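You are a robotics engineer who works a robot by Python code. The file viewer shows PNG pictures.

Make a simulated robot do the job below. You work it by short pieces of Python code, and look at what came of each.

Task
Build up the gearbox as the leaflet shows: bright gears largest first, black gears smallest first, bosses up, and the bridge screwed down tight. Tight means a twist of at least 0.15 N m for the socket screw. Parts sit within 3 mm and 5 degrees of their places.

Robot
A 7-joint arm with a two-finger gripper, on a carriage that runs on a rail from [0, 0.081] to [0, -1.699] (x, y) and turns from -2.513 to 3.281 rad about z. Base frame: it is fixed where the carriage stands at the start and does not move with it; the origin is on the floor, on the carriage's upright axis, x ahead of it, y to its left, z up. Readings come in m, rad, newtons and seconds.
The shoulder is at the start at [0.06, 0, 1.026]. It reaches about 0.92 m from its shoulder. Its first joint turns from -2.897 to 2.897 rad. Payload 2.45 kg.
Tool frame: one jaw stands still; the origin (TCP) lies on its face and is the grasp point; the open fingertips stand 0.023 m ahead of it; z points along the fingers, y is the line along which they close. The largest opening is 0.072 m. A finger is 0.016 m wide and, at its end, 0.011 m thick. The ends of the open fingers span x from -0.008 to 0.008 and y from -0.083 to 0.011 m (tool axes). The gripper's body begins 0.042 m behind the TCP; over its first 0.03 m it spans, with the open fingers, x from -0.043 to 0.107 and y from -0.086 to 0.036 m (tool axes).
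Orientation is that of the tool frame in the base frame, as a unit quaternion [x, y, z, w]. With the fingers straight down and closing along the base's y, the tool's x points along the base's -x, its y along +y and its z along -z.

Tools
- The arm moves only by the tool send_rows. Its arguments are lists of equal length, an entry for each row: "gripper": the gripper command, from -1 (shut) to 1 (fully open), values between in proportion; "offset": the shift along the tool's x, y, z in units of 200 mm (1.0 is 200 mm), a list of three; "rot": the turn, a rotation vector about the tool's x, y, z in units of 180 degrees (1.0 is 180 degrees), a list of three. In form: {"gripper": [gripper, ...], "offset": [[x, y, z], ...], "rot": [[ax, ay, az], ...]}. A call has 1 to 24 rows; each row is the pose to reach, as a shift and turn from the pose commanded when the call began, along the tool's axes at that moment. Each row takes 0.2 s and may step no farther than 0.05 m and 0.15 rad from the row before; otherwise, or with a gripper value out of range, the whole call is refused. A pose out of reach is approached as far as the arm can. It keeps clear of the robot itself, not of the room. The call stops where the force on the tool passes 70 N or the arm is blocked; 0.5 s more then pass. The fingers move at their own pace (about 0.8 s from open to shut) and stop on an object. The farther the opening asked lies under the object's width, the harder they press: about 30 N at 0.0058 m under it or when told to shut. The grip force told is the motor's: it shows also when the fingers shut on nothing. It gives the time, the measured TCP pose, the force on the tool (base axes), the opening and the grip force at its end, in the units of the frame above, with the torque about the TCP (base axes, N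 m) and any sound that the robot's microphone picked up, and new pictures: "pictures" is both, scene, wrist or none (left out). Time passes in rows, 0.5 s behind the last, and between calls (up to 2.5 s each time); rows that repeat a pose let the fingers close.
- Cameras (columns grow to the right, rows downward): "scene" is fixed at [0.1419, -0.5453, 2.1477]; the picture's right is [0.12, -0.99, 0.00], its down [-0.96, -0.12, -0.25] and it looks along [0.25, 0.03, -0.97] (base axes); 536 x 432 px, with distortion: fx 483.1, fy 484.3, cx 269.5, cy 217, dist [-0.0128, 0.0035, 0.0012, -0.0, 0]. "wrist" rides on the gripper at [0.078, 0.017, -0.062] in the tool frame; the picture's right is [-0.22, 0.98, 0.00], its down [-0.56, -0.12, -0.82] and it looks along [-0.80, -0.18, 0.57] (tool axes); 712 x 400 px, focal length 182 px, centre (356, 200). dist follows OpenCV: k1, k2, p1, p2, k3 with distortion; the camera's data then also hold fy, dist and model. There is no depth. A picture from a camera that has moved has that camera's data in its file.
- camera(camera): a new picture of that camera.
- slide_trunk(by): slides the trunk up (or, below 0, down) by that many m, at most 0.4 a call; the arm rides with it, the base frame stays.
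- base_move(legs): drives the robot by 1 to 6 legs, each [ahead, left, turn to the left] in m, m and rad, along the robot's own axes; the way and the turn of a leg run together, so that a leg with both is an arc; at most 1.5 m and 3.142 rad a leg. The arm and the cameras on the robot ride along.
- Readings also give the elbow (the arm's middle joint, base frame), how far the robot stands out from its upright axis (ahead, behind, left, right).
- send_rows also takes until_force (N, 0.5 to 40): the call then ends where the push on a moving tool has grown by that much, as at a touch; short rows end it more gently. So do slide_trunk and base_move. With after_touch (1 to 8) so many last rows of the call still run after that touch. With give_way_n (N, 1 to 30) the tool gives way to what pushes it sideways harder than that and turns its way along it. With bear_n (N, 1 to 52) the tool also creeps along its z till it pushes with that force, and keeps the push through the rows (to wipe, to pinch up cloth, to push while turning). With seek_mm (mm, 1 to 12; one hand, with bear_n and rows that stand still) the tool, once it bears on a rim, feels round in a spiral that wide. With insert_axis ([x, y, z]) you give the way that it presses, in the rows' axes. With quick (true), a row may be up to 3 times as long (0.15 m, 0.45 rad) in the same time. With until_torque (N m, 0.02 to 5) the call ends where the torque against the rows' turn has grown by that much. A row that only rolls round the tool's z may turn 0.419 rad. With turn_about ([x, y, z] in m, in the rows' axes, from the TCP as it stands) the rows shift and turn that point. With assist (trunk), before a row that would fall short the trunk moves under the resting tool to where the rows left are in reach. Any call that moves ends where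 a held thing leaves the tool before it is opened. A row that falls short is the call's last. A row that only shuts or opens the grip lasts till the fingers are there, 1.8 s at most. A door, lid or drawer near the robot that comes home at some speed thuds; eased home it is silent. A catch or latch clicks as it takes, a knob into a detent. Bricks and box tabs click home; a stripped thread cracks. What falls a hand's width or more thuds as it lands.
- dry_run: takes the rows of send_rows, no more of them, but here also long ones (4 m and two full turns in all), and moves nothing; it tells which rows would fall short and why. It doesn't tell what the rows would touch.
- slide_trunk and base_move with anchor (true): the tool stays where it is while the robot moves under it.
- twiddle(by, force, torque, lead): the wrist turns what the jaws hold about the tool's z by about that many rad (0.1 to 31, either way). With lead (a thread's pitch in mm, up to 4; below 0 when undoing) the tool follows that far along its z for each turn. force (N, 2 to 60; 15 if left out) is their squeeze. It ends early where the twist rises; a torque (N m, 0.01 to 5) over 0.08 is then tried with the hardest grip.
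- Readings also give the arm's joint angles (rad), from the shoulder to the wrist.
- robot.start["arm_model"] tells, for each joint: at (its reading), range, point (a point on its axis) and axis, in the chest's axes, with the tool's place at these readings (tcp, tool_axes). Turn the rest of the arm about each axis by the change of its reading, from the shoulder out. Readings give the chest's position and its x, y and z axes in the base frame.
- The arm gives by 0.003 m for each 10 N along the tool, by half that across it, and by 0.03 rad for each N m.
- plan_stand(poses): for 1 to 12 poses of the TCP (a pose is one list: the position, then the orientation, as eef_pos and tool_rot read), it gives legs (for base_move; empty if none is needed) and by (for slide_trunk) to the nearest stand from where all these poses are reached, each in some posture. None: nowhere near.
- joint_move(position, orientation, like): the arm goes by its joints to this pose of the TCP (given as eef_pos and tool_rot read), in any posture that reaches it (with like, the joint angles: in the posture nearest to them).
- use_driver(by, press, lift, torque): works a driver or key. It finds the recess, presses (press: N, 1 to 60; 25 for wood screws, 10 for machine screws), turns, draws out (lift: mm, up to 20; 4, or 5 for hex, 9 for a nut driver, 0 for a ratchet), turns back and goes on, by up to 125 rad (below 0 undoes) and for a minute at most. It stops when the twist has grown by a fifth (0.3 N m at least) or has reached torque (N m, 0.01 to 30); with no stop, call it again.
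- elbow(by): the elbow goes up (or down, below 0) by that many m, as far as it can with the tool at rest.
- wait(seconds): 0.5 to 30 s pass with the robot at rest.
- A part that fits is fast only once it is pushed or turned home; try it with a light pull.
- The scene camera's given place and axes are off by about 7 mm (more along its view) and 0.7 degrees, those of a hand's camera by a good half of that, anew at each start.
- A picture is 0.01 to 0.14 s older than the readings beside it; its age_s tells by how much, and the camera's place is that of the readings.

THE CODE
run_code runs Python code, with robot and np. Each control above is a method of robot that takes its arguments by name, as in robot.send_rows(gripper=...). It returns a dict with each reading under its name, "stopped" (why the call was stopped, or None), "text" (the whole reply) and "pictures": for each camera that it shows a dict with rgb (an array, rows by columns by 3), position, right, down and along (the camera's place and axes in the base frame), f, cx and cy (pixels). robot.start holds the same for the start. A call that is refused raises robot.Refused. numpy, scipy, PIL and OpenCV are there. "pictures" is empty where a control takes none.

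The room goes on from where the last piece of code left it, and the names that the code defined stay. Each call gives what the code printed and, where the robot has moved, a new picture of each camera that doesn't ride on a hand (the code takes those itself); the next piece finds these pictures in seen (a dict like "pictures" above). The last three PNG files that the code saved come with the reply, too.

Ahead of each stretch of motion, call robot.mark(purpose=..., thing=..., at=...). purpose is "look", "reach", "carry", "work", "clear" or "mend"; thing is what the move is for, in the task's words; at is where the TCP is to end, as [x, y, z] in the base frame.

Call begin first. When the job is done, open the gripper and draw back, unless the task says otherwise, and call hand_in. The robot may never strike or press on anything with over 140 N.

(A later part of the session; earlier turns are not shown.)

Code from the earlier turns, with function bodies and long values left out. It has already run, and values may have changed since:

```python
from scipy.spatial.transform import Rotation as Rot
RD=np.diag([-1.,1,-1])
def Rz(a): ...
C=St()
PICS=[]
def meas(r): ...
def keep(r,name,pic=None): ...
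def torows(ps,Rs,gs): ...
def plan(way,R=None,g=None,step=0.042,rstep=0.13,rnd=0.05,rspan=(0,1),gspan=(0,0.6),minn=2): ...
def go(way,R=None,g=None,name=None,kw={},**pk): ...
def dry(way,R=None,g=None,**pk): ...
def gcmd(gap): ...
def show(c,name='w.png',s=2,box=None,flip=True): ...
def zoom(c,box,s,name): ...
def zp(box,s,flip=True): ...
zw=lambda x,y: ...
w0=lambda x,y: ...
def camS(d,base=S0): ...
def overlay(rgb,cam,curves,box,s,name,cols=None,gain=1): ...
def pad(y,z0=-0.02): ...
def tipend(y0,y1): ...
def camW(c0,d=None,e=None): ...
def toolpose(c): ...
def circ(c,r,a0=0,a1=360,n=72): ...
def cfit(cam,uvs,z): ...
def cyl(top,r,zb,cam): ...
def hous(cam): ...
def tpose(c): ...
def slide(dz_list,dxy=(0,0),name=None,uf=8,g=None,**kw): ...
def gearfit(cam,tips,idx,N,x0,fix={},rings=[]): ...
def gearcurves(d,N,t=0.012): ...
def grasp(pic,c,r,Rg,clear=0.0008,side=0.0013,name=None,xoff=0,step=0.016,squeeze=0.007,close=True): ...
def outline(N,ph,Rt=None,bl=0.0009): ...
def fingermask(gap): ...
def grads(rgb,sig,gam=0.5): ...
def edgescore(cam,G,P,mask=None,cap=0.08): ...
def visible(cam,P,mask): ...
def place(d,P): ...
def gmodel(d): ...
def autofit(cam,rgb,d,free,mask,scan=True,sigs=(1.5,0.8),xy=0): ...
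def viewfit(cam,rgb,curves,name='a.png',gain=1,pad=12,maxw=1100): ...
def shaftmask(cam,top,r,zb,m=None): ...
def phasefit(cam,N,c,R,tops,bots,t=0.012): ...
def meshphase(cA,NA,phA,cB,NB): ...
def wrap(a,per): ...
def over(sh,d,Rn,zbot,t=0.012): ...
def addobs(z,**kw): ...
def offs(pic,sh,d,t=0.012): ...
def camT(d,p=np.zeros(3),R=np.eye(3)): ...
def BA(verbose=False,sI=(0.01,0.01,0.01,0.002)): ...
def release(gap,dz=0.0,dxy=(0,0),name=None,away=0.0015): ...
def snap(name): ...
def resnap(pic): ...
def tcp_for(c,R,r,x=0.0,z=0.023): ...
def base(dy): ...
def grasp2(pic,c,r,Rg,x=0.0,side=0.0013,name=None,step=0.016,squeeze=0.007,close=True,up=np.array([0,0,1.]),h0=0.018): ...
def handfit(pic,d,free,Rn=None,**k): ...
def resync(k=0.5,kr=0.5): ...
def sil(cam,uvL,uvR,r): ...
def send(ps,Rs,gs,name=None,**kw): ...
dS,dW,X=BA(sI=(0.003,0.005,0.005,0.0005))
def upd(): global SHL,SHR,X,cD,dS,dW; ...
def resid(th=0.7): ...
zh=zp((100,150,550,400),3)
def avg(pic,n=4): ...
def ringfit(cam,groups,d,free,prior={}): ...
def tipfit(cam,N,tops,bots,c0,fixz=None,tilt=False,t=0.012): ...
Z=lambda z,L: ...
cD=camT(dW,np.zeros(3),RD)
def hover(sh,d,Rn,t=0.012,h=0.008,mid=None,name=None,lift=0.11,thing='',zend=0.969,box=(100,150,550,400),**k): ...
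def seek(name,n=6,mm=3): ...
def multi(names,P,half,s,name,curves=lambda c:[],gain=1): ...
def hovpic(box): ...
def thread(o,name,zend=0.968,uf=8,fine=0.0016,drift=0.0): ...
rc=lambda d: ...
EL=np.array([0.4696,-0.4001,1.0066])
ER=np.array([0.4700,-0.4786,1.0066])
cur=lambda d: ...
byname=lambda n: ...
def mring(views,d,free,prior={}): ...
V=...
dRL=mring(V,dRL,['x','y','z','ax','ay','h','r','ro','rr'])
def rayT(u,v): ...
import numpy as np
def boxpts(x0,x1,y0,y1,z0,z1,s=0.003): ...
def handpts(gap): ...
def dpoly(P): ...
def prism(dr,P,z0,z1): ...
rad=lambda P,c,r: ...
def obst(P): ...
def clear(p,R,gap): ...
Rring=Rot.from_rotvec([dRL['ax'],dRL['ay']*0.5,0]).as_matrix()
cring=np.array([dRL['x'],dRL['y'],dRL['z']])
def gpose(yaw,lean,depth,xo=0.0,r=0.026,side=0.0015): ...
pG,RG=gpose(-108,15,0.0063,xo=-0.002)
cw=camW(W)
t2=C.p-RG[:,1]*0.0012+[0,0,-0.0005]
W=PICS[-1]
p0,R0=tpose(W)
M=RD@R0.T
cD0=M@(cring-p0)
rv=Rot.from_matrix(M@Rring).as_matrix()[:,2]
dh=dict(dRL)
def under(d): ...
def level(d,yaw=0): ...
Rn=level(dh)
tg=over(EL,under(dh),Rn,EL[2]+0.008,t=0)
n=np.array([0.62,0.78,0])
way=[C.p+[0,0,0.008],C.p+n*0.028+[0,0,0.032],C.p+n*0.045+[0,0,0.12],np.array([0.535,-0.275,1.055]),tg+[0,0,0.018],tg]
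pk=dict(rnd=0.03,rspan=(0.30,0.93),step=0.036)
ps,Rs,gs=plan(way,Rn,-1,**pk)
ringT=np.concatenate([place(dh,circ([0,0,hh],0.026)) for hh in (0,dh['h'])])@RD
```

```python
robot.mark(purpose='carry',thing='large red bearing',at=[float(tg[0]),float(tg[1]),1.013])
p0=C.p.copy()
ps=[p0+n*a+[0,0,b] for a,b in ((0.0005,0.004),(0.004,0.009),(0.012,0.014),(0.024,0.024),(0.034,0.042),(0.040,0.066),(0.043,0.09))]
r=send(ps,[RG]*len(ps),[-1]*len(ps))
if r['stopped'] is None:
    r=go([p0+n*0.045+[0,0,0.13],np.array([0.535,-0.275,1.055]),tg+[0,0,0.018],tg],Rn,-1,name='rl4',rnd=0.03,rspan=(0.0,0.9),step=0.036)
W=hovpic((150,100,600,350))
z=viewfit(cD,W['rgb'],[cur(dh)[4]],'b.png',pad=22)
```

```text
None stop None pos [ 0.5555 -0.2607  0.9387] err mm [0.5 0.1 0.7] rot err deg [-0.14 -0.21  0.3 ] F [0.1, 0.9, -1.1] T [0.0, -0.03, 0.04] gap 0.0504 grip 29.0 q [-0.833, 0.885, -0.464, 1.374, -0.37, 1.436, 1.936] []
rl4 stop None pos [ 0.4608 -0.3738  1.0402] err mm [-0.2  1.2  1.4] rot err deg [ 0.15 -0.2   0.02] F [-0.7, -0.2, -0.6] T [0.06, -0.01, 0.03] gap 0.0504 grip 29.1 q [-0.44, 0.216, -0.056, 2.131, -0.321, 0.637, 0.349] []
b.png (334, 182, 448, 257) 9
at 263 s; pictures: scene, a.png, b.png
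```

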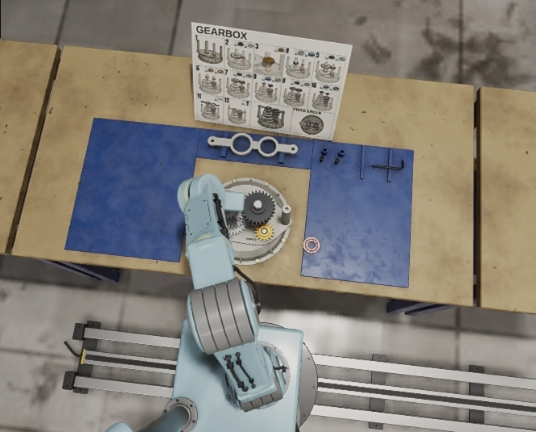

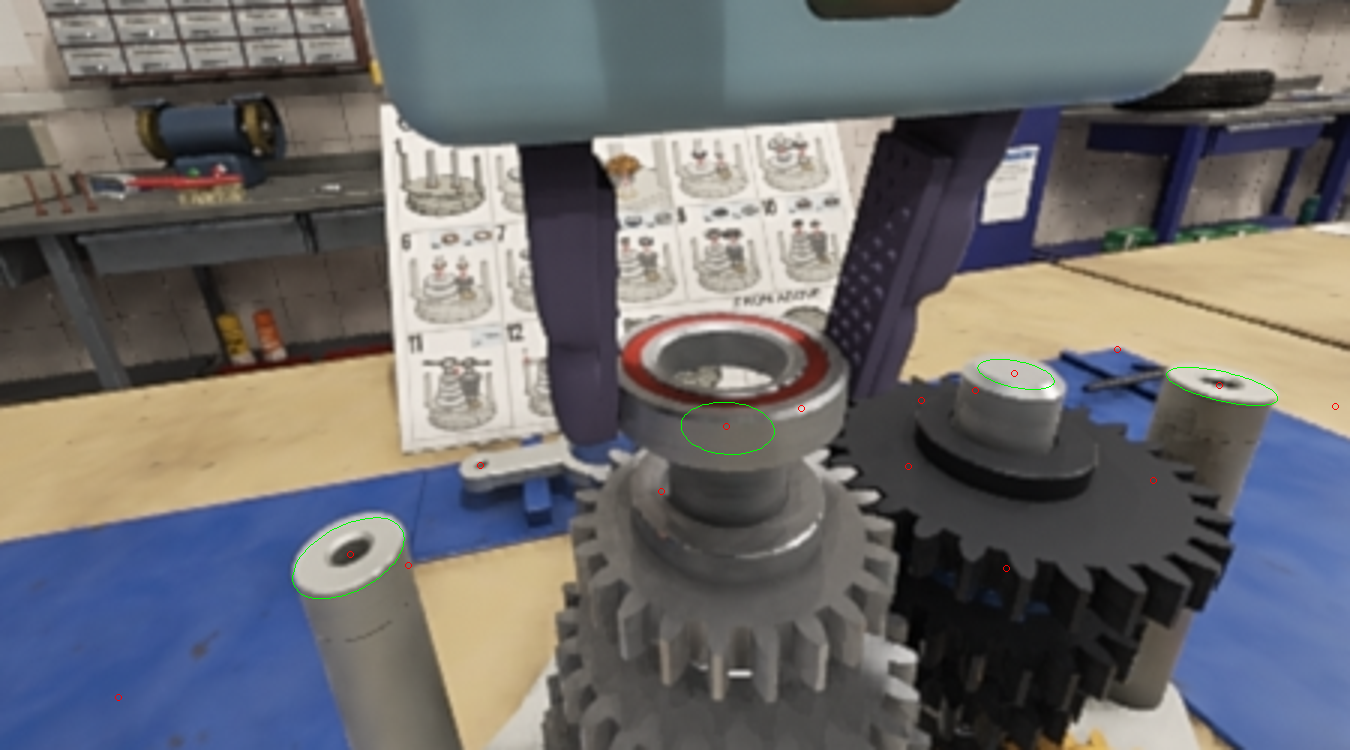

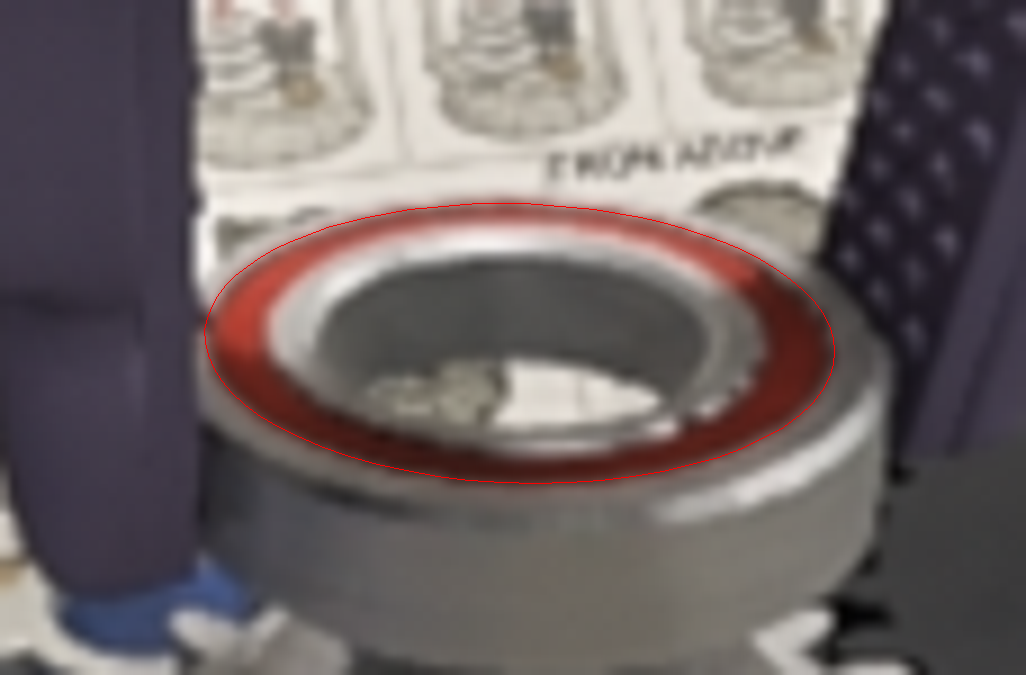

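```python
zoom(W,(345,190,445,285),10,'a.png')
zoom(byname('rl1'),(345,232,435,308),11,'b.png')
```

```text
at 263 s; pictures: a.png, b.png
```

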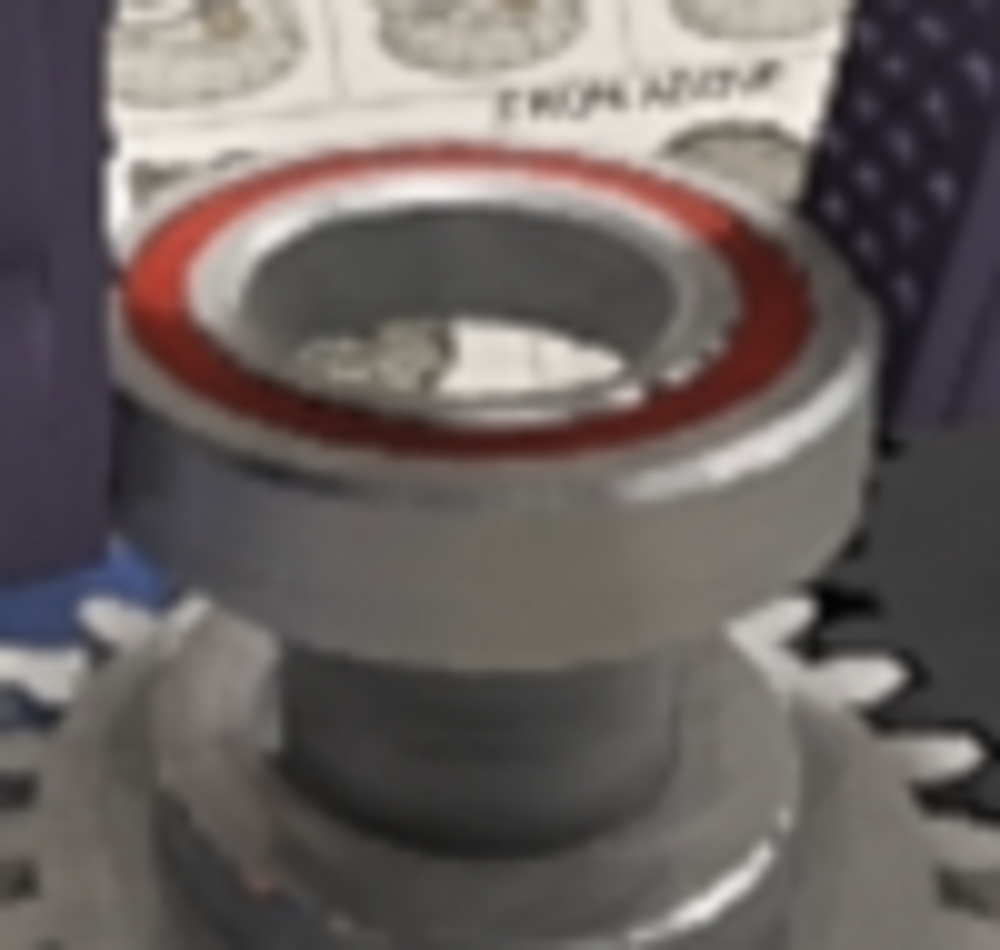

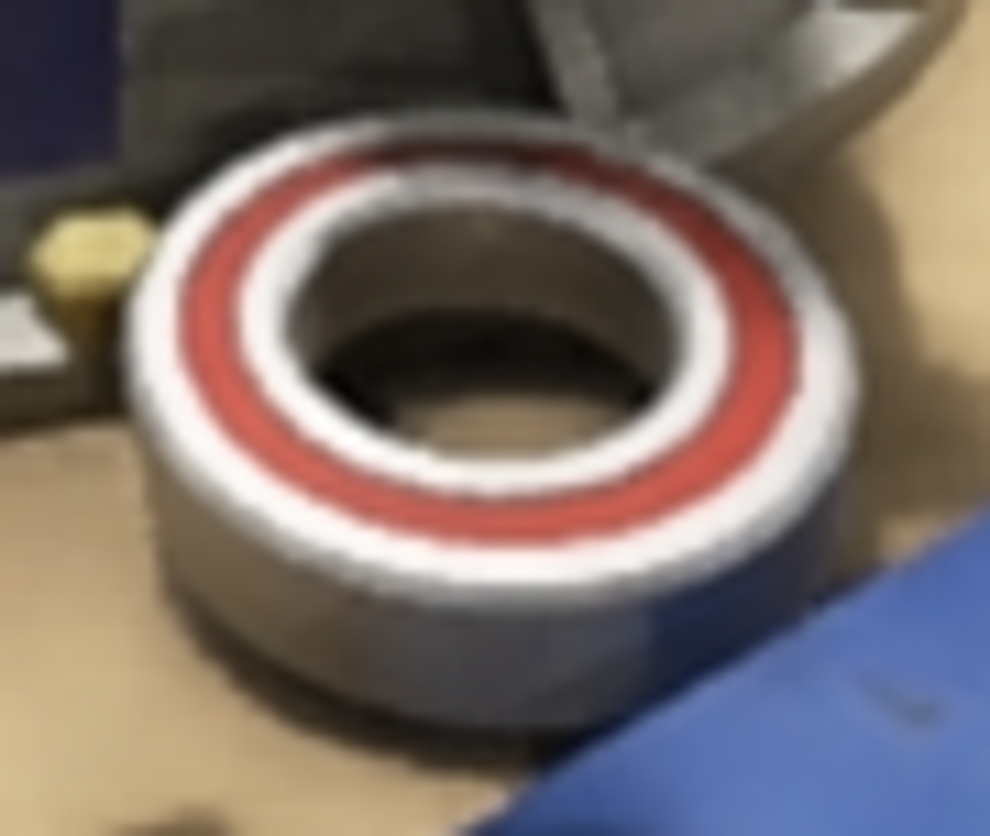

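```python
za=zp((345,190,445,285),10); zb2=zp((345,232,435,308),11)
W1=byname('rl1')
g1=[('ro',0,Z(zb2,[(180,320),(200,240),(280,180),(370,148),(600,152),(710,205),(780,285),(802,370),(760,470),(650,530),(520,549),(380,525),(270,465),(205,395)])),
    ('rr',0,Z(zb2,[(240,320),(265,245),(350,185),(620,185),(700,250),(735,345),(700,430),(600,485),(500,497),(380,472),(280,405)])),
    ('r',-0.001,Z(zb2,[(125,345),(862,385),(820,275),(740,185)])),('r','h',Z(zb2,[(200,625),(300,685),(420,722),(530,735)]))]
dRL2=mring(V+[(camW(W1),g1,0.3)],dRL,['x','y','z','ax','ay','h','r','ro','rr'])
g2=[('ro',0,Z(za,[(122,290),(160,225),(260,172),(380,148),(480,143),(600,157),(720,200),(795,260),(815,315),(770,385),(660,437),(520,460),(380,450),(250,415),(160,358)])),
    ('rr',0,Z(za,[(187,290),(215,235),(310,190),(440,172),(560,180),(670,215),(742,305),(720,360),(640,405),(500,430),(350,410),(230,355)])),
    ('r',-0.001,Z(za,[(880,340)])),('r','h',Z(za,[(200,598),(290,638),(400,664),(500,671),(620,660),(730,622),(820,570)]))]
dh.update({k:dRL2[k] for k in ('r','ro','rr','h')})
dh1=ringfit(cD,g2,dh,['x','y','z','ax','ay','h'],prior=dict(y=(-0.0254,0.0004)))
addobs(zp((150,100,600,350),3),postL=(351,552),postR=(1221,382),shR=(1014,372),brL=(480,463))
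upd(); o=offs(W,EL,under(dh1),t=0); print(C.p,tpose(W)[0])
print((tpose(W)[1]@RD.T@Rot.from_rotvec([dh1['ax'],dh1['ay'],0]).as_matrix())[:,2])
```

```text
{'x': 0.5011, 'y': -0.2941, 'z': 0.8357, 'ax': -0.1595, 'ay': 0.0155, 'h': -0.0112, 'ri': 0.014, 'r': 0.0259, 'ro': 0.0219, 'rr': 0.0176} rms 1.1660007971498074
{'x': 0.0047, 'y': -0.0253, 'z': -0.0158, 'ax': -0.011, 'ay': 0.248, 'h': -0.0107, 'ri': 0.014, 'r': 0.0259, 'ro': 0.0219, 'rr': 0.0176} sd [0.0003 0.0002 0.0003 0.0057 0.0054 0.0002] rms px 0.38
scene [-0.0009 -0.0054  0.0128  0.0036  0.0033 -0.0113] -0.00017327437268389422 wrist [ 0.0013 -0.0008 -0.001  -0.0048  0.001  -0.0096 -0.0006  0.0011 -0.0019 -0.0001  0.001 ] [0.0005 0.0004 0.0006 0.0012 0.0019 0.001  0.0018 0.0028 0.0037 0.0004] rms 0.7392819114372404 cost 155.49013206329772
{'shR': array([ 0.47  , -0.4792,  1.0064]), 'shL': array([ 0.4688, -0.4004,  1.0069]), 'postL': array([ 0.4695, -0.3147,  0.9909]), 'postR': array([ 0.4697, -0.5515,  0.9904])} [ 0.4694 -0.4008  1.0066] [ 0.4695 -0.4788  1.0066]
part underside [ 0.4696 -0.3994  1.0141] shaft [ 0.4696 -0.4001  1.0066] shift mm [ 0.  -0.7 -7.5] e [-0.0001  0.0001 -0.0005  0.0003  0.0007  0.0001]
[ 0.461  -0.375   1.0388] [ 0.4607 -0.3741  1.039 ]
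[-0.0184  0.0047  0.9998]
at 263 s; pictures: none, as the robot has not moved
```

```python
r=thread(np.array([0.0,-0.0005,-0.0070]),'rl5',zend=1.009,uf=6)
W=PICS[-1]; show(W)
```

```text
rl5 stop stopped in row 10: the force on the tool changed by as much as was asked; the commanded pose now lies on the row's line, as far along as the tool got pos [ 0.461  -0.3743  1.0154] err mm [0.  1.2 6.4] rot err deg [ 0.15 -0.2   0.02] F [-0.4, -0.4, 0.4] T [0.0, 0.0, -0.03] gap 0.0504 grip 29.2 q [-0.443, 0.255, -0.063, 2.166, -0.312, 0.552, 0.389] ["stopped in row 10: the force on the tool changed by as much as was asked; the commanded pose now lies on the row's line, as far along as the tool got"]
at 266 s; pictures: scene, w.png
```

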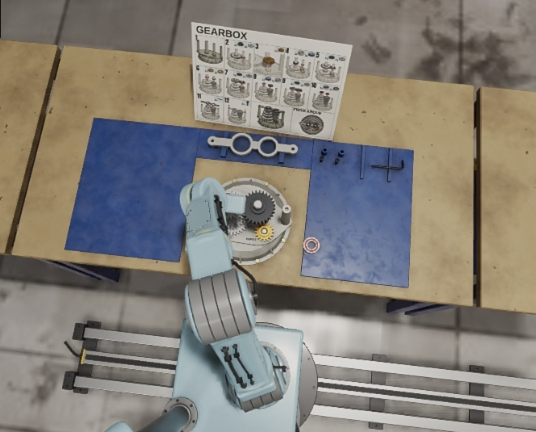

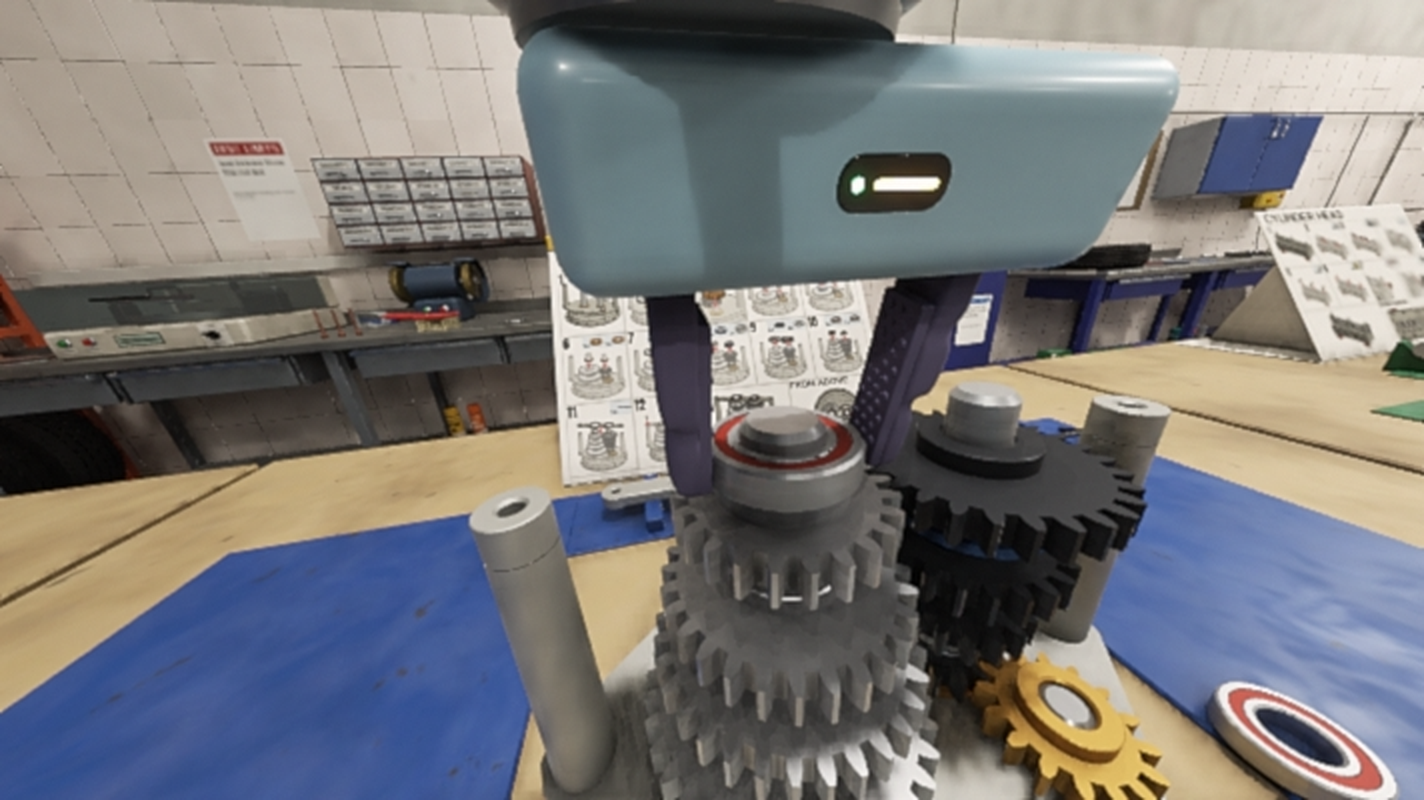

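```python
robot.mark(purpose='clear',thing='large red bearing',at=[0.455,-0.372,1.06])
r=release(0.059,name='rl6',away=0.003)
S=X['redR'].copy()
tg=np.array([S[0]-0.003,S[1]+0.0245,0.895])
robot.mark(purpose='reach',thing='small red bearing',at=[0.417,-0.607,0.852])
r=go([C.p+[-0.008,0,0.045],[0.41,-0.56,1.055],tg+[-0.008,-0.006,0.07],tg],RD,gcmd(0.056),name='rr1',rnd=0.04,gspan=(0.3,0.8),rspan=(0.1,0.6))
W=PICS[-1]; avg(W,3); show(W); cw=camW(W)
d0=dict(x=S[0],y=S[1],z=0.837,ax=0,ay=0,h=-0.011,ri=0.0112,r=0.023,ro=0.019,rr=0.015)
z=viewfit(cw,W['rgb'],[cur(d0)[0]],'a.png',pad=20)
zoom(byname('rl6'),(320,170,600,300),4,'b.png')
```

```text
rl6 stop None pos [ 0.4622 -0.3715  1.0148] err mm [ 1.2  1.  -0.6] rot err deg [ 0.13 -0.21  0.13] F [-0.2, 0.6, -0.8] T [-0.01, 0.03, -0.02] gap 0.0582 grip 0.1 q [-0.452, 0.258, -0.063, 2.159, -0.316, 0.557, 0.398] []
[]
rr1 stop None pos [ 0.4146 -0.6057  0.895 ] err mm [0.8 0.5 0. ] rot err deg [-0.   -0.11  0.11] F [-0.2, 0.0, 0.4] T [-0.01, 0.01, -0.02] gap 0.0563 grip 0.1 q [0.124, 0.476, -0.136, 2.327, 0.084, 0.401, -0.517] []
a.png (335, 218, 435, 308) 10
at 270 s; pictures: scene, w.png, a.png, b.png
```

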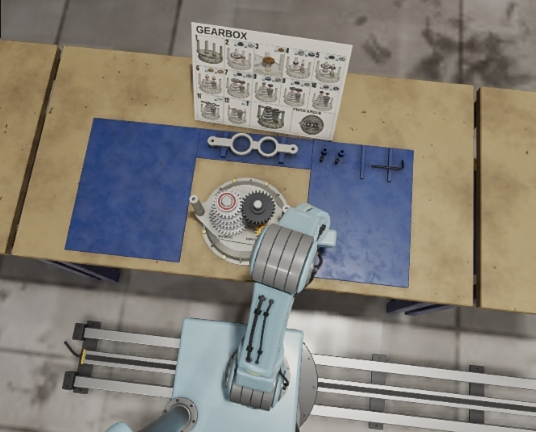

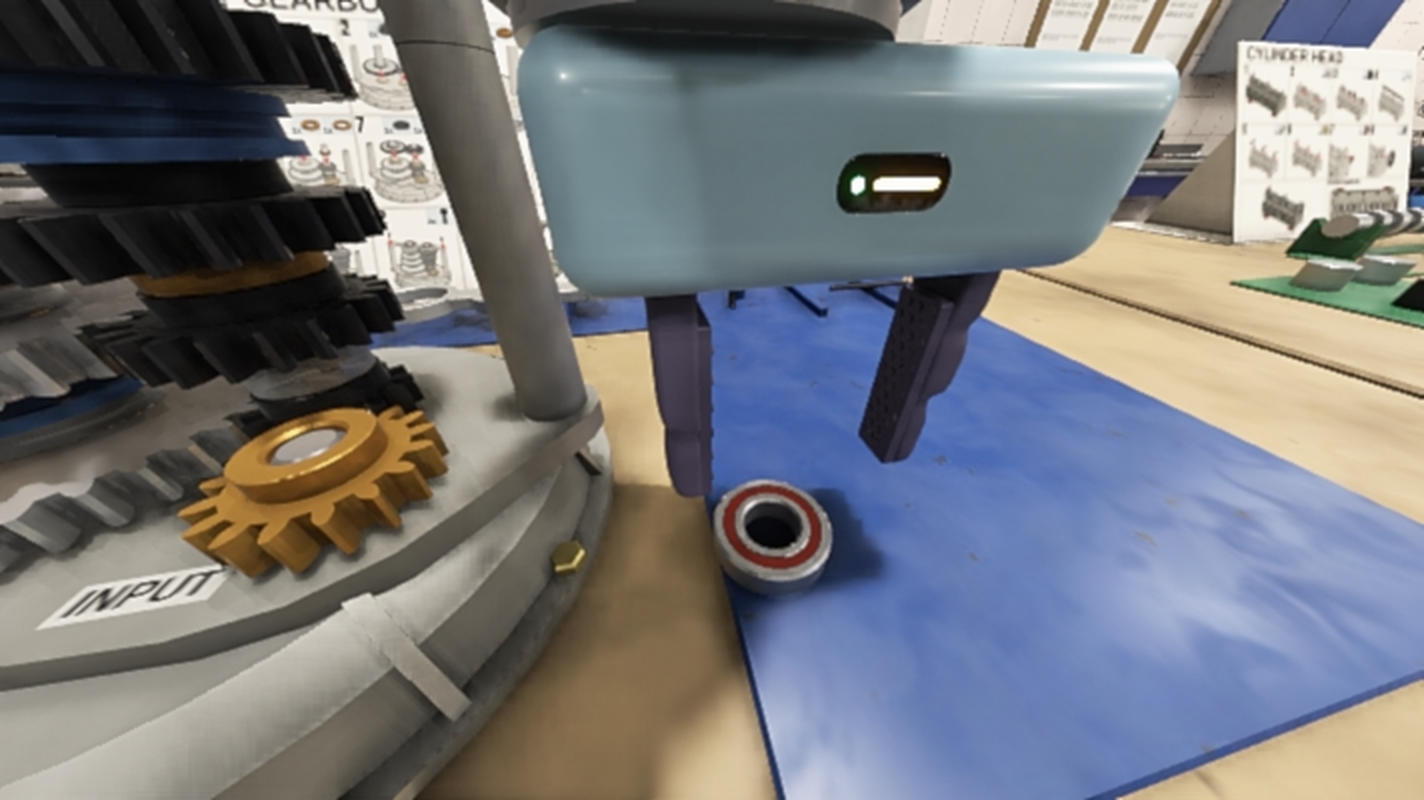

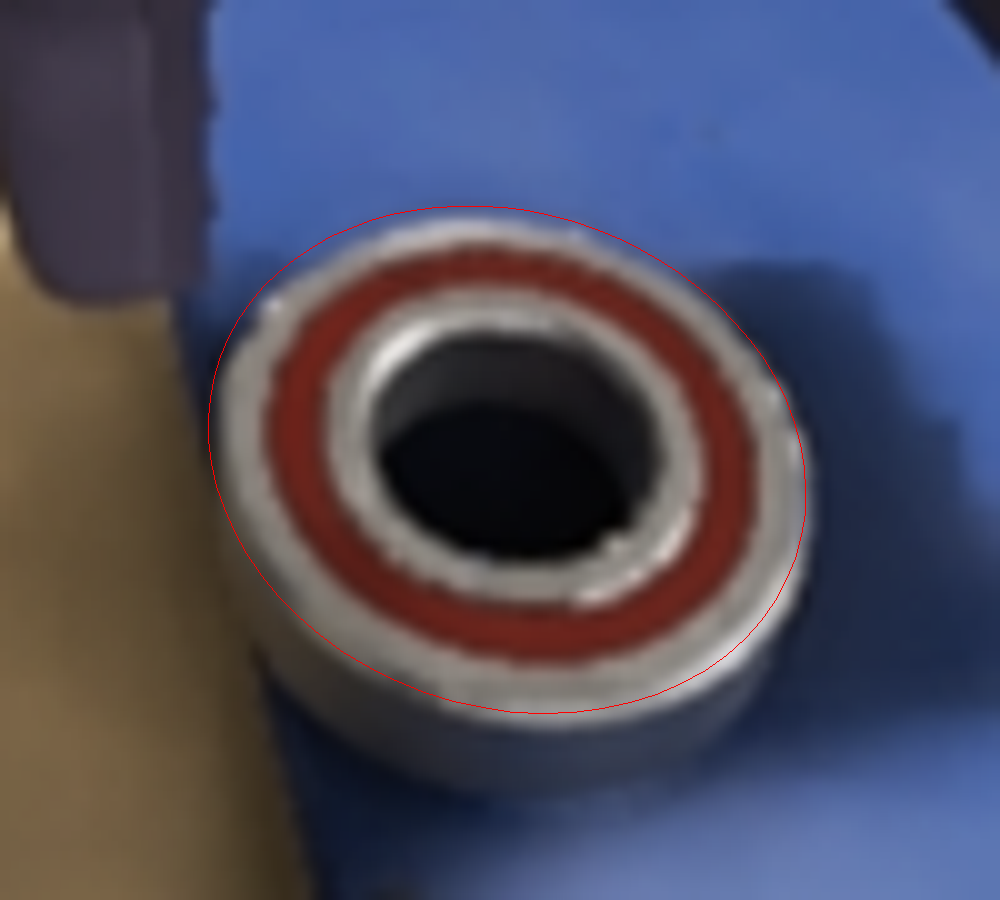

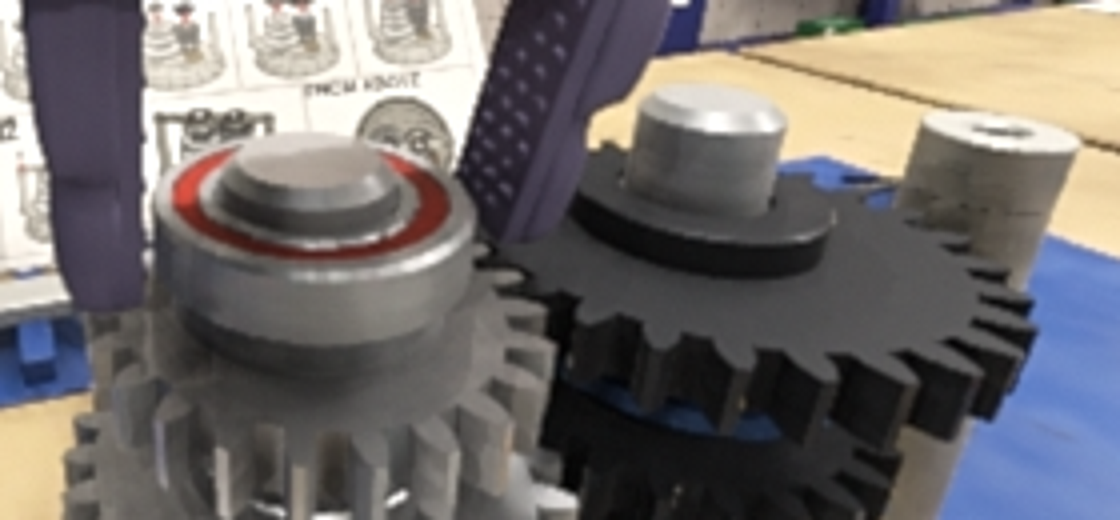

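```python
g=[('ro',0,Z(z,[(265,430),(290,335),(370,268),(480,243),(590,265),(690,335),(750,430),(755,530),(700,615),(620,655),(530,665),(430,640),(340,580),(285,505)])),
   ('rr',0,Z(z,[(327,420),(355,340),(420,297),(500,287),(590,312),(665,375),(705,470),(680,555),(610,600),(520,603),(420,570),(355,505)])),
   ('r',-0.001,Z(z,[(218,420),(265,310),(370,238),(480,216),(600,240),(720,315),(795,420),(813,510),(790,600)])),
   ('r','h',Z(z,[(300,715),(400,773),(520,797),(640,785),(720,742)]))]
dRR=ringfit(cw,g,d0,['x','y','z','h','r','ro','rr'],prior=dict(z=(0.837,0.0004)))
c=np.array([dRR['x'],dRR['y'],0.8283])
r=grasp2(W,c,0.023,RD,name='rr2',side=0.0015,squeeze=0.009)
W=PICS[-1]; avg(W,3)
dh=dict(dRR); dh.update(x=0,y=-0.0224,z=-0.0145)
z=viewfit(cD,W['rgb'],[cur(dh)[4]],'a.png',pad=24)
```

```text
{'x': 0.4162, 'y': -0.6312, 'z': 0.837, 'ax': 0.0, 'ay': 0.0, 'h': -0.0112, 'ri': 0.0112, 'r': 0.0229, 'ro': 0.019, 'rr': 0.0145} sd [0.0003 0.0002 0.0004 0.0004 0.0001 0.0001 0.0001] rms px 0.33
rr2 stop None pos [ 0.4177 -0.608   0.8515] err mm [ 1.8 -0.3  0.4] rot err deg [0.11 0.   0.  ] F [-0.9, -0.7, 0.5] T [0.03, 0.0, 0.02] gap 0.0447 grip 29.8 q [0.171, 0.593, -0.082, 2.327, 0.147, 0.262, -0.508] []
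a.png (334, 179, 444, 268) 10
at 272 s; pictures: scene, a.png
```

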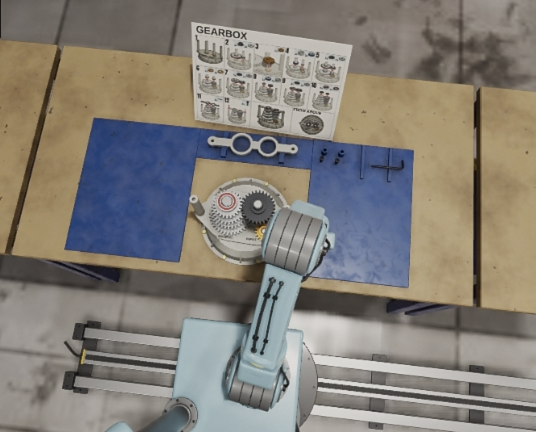

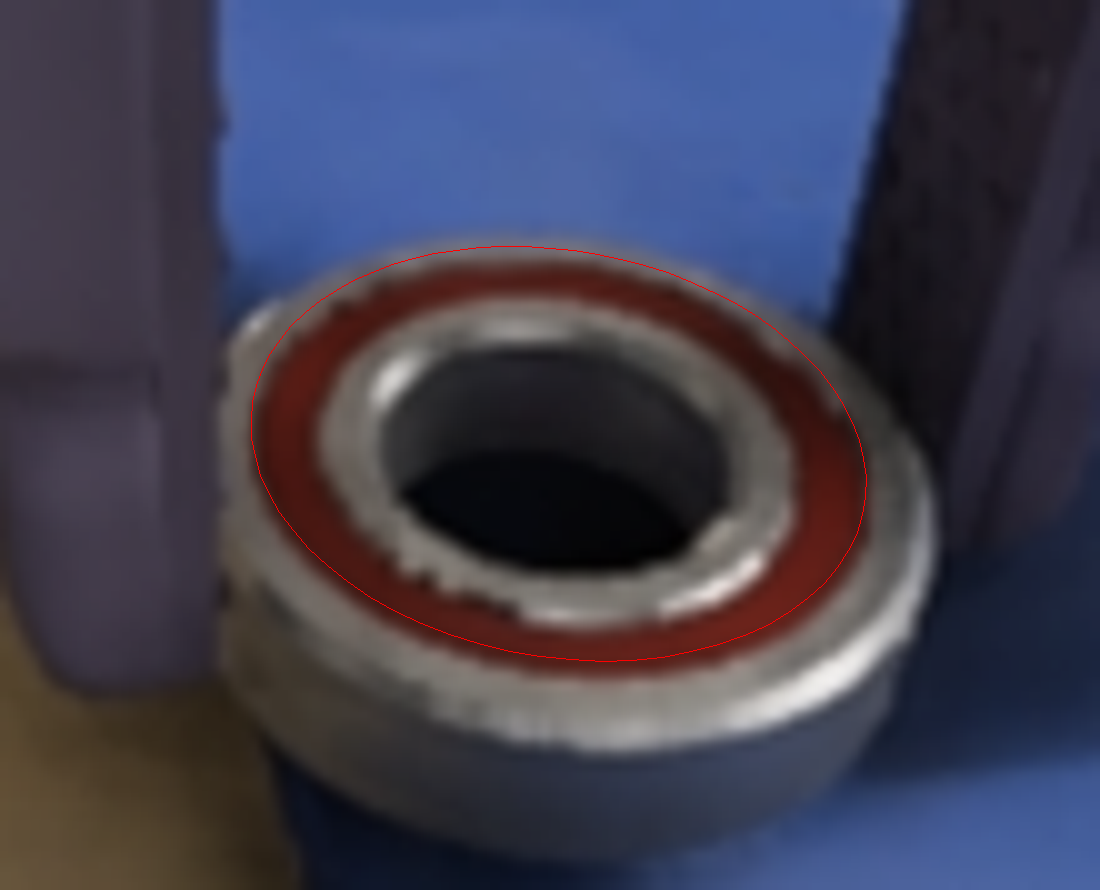

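```python
g=[('ro',0,Z(z,[(256,440),(290,345),(380,287),(520,262),(650,280),(760,335),(845,420),(870,510),(830,600),(730,662),(610,680),(480,660),(360,605),(285,530)])),
   ('rr',0,Z(z,[(318,435),(350,355),(430,308),(530,297),(640,318),(740,375),(795,470),(775,560),(690,612),(590,630),(480,605),(370,540)])),
   ('r',-0.001,Z(z,[(330,272),(500,234),(680,262),(820,340),(937,530)])),
   ('r','h',Z(z,[(290,765),(420,835),(570,862),(720,845),(830,780)]))]
dh=ringfit(cD,g,dh,['x','y','z','ax','ay'],prior=dict(y=(-0.0223,0.0004),z=(-0.0148,0.0007)))
dh.update(ax=0,ay=0)
tg=over(ER,under(dh),RD,ER[2]+0.007,t=0)
robot.mark(purpose='carry',thing='small red bearing',at=[float(tg[0]),float(tg[1]),1.016])
C.g=-1.
r=go([C.p+[-0.003,-0.003,0.20],tg+[0,0,0.02],tg],RD,name='rr3',rnd=0.04)
W=hovpic((100,150,550,400))
z=viewfit(cD,W['rgb'],[cur(dh)[4]],'b.png',pad=24)
```

```text
{'x': -0.0007, 'y': -0.0224, 'z': -0.0152, 'ax': 0.0045, 'ay': -0.0112, 'h': -0.0112, 'ri': 0.0112, 'r': 0.0229, 'ro': 0.019, 'rr': 0.0145} sd [0.0003 0.0002 0.0003 0.0079 0.0076] rms px 0.44
rr3 stop None pos [ 0.4693 -0.4576  1.0405] err mm [-1.4 -1.4  0.5] rot err deg [ 0.11 -0.11  0.  ] F [0.4, -1.1, -0.9] T [-0.02, 0.02, 0.02] gap 0.0447 grip 29.8 q [-0.222, 0.272, -0.08, 2.018, -0.234, 0.995, -0.138] []
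b.png (334, 180, 444, 270) 10
at 274 s; pictures: scene, a.png, b.png
```

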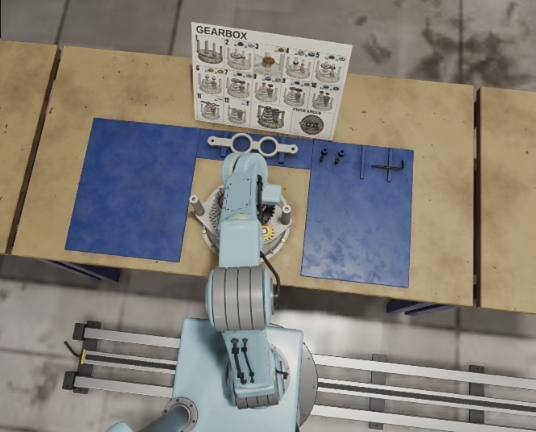

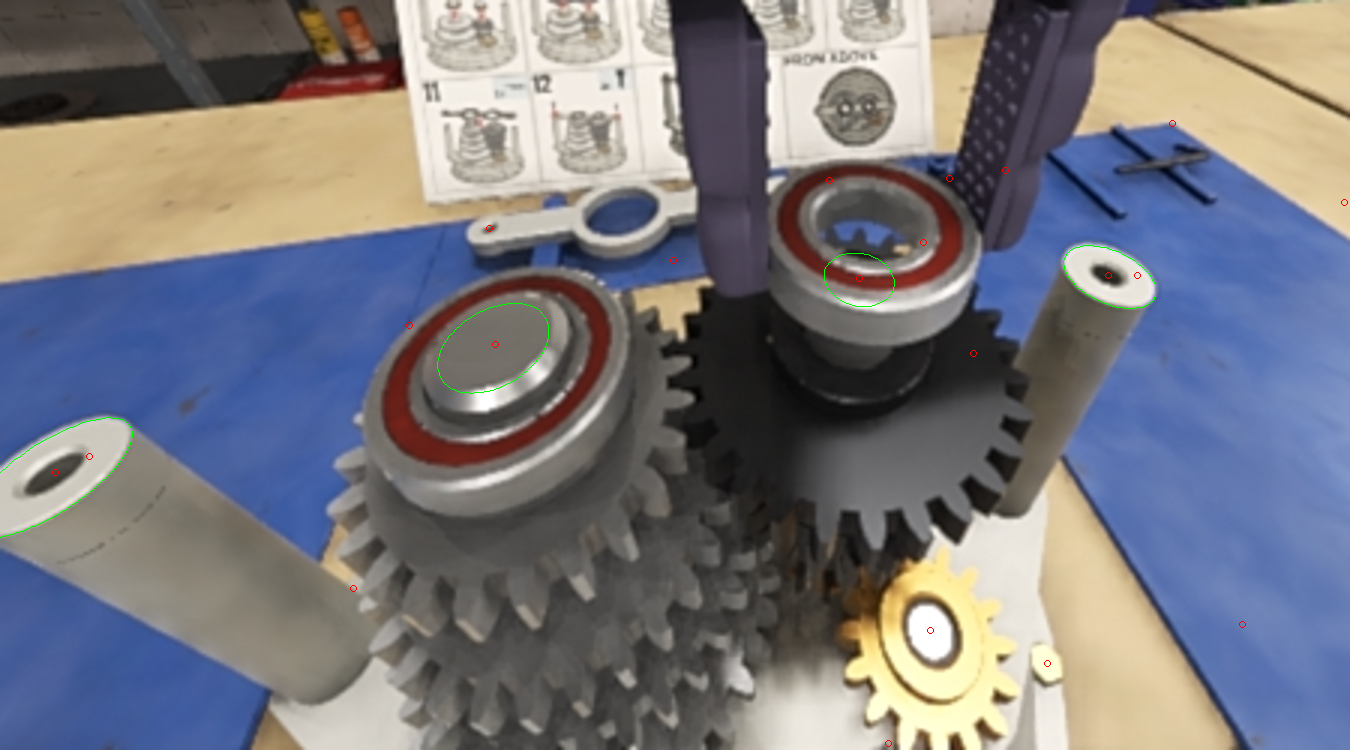

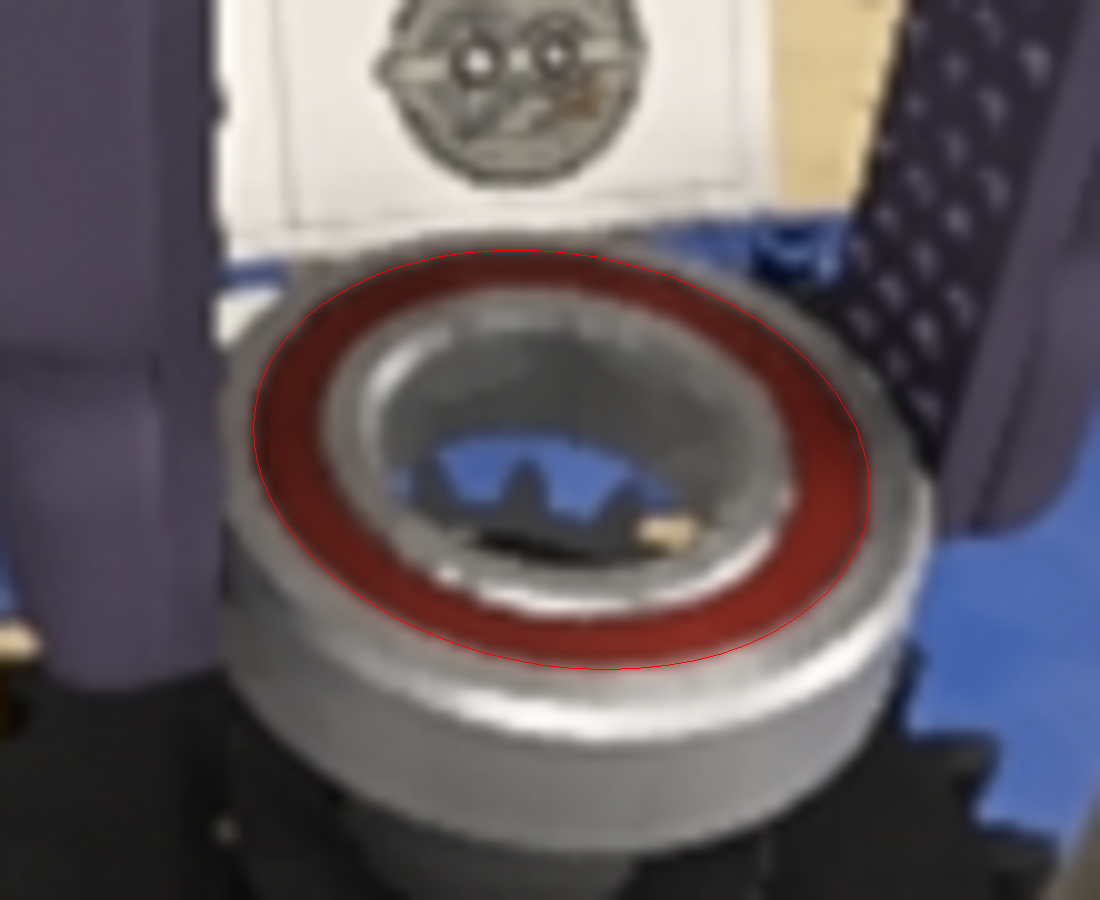

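```python
addobs(zh,postL=(54,475),postR=(1108,276),shL=(494,346),pin=(931,632),bolt4=(1047,665),brL=(489,228))
upd(); o=offs(W,ER,under(dh),t=0); print(C.p,tpose(W)[0])
```

```text
scene [-0.001  -0.0053  0.0128  0.0036  0.0033 -0.0114] -0.00017389685089909675 wrist [ 0.0013 -0.0007 -0.0011 -0.0048  0.001  -0.0096 -0.0005  0.0011 -0.0019 -0.      0.001 ] [0.0005 0.0004 0.0006 0.0012 0.0019 0.001  0.0018 0.0028 0.0036 0.0004] rms 0.7340268080220822 cost 156.66106700188294
{'shR': array([ 0.47  , -0.4792,  1.0064]), 'shL': array([ 0.4688, -0.4003,  1.0069]), 'postL': array([ 0.4695, -0.3147,  0.9909]), 'postR': array([ 0.4697, -0.5515,  0.9904])} [ 0.4694 -0.4008  1.0066] [ 0.4694 -0.4788  1.0066]
part underside [ 0.4697 -0.4794  1.0141] shaft [ 0.47   -0.4786  1.0066] shift mm [ 0.3  0.8 -7.5] e [ 0.0002 -0.0002  0.0001  0.0001 -0.0001 -0.0001]
[ 0.4707 -0.4562  1.04  ] [ 0.4703 -0.457   1.0405]
at 274 s; pictures: none, as the robot has not moved
```

```python
r=thread(np.array([0.0001,0.0007,-0.0072]),'rr4',zend=1.011,uf=6)
W=PICS[-1]; show(W)
```

```text
rr4 stop stopped in row 10: the force on the tool changed by as much as was asked; the commanded pose now lies on the row's line, as far along as the tool got pos [ 0.4705 -0.4554  1.0161] err mm [-0.3  0.1  5.1] rot err deg [ 0.    0.11 -0.23] F [-3.4, -0.7, -0.2] T [-0.04, 0.08, -0.07] gap 0.0447 grip 29.6 q [-0.222, 0.311, -0.079, 2.047, -0.209, 0.918, -0.112] ["stopped in row 10: the force on the tool changed by as much as was asked; the commanded pose now lies on the row's line, as far along as the tool got"]
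at 277 s; pictures: scene, w.png
```

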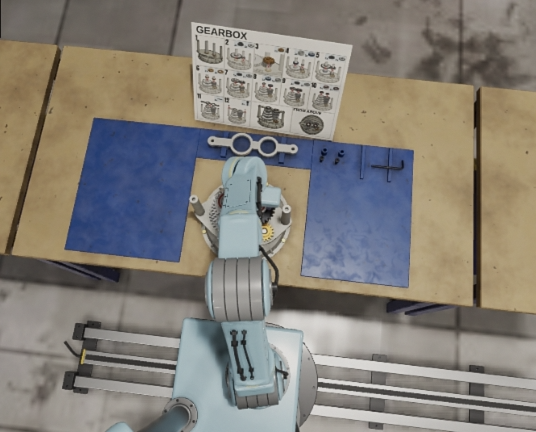

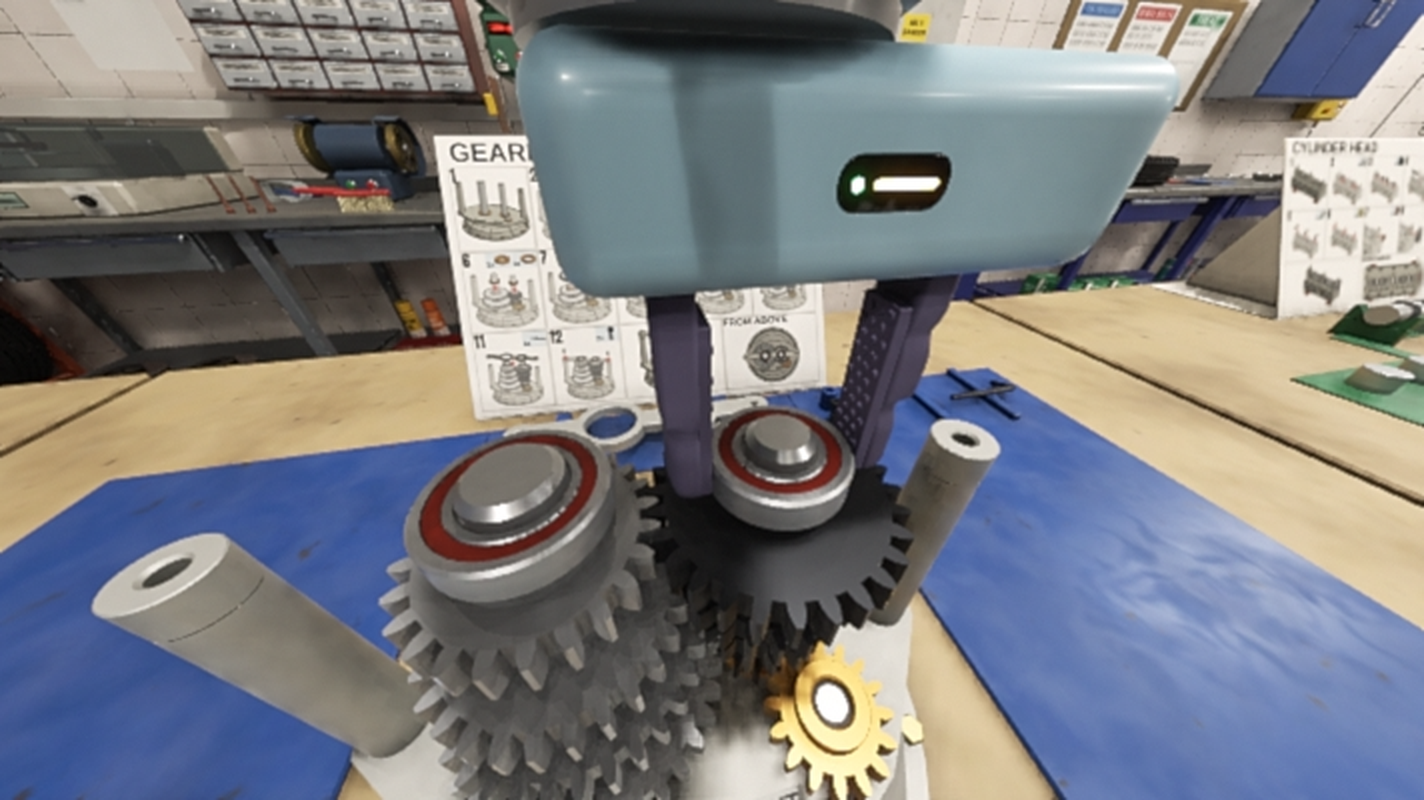

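```python
robot.mark(purpose='clear',thing='small red bearing',at=[0.470,-0.452,1.05])
r=release(0.054,name='rr5',away=0.003)
RB=Rz(-90)@RD
tg=np.array([0.705,-0.440,0.905])
robot.mark(purpose='reach',thing='bridge',at=[0.702,-0.441,0.866])
way=[C.p+[0,0,0.04],[0.64,-0.445,1.04],tg+[0,0,0.05],tg]
pk=dict(rnd=0.05,rspan=(0.1,0.9),gspan=(0.25,0.7))
r=go(way,RB,gcmd(0.031),name='br1',**pk)
W=PICS[-1]; avg(W,3); show(W); cw=camW(W)
zoom(byname('rr5'),(180,180,520,320),4,'b.png')
```

```text
rr5 stop None pos [ 0.4725 -0.4504  1.0165] err mm [1.7 2.1 0.4] rot err deg [ 0.    0.11 -0.23] F [0.2, -0.6, 0.4] T [-0.01, 0.01, 0.02] gap 0.0536 grip 0.1 q [-0.23, 0.314, -0.077, 2.044, -0.209, 0.918, -0.101] []
[]
br1 stop None pos [ 0.7066 -0.439   0.9061] err mm [1.6 1.  1.1] rot err deg [-0.08 -0.08 -0.16] F [-0.1, 0.4, 0.0] T [0.02, -0.03, -0.02] gap 0.0311 grip 0.0 q [-0.318, 0.997, -0.398, 1.159, 0.037, 1.239, 1.133] []
at 282 s; pictures: scene, w.png, b.png
```

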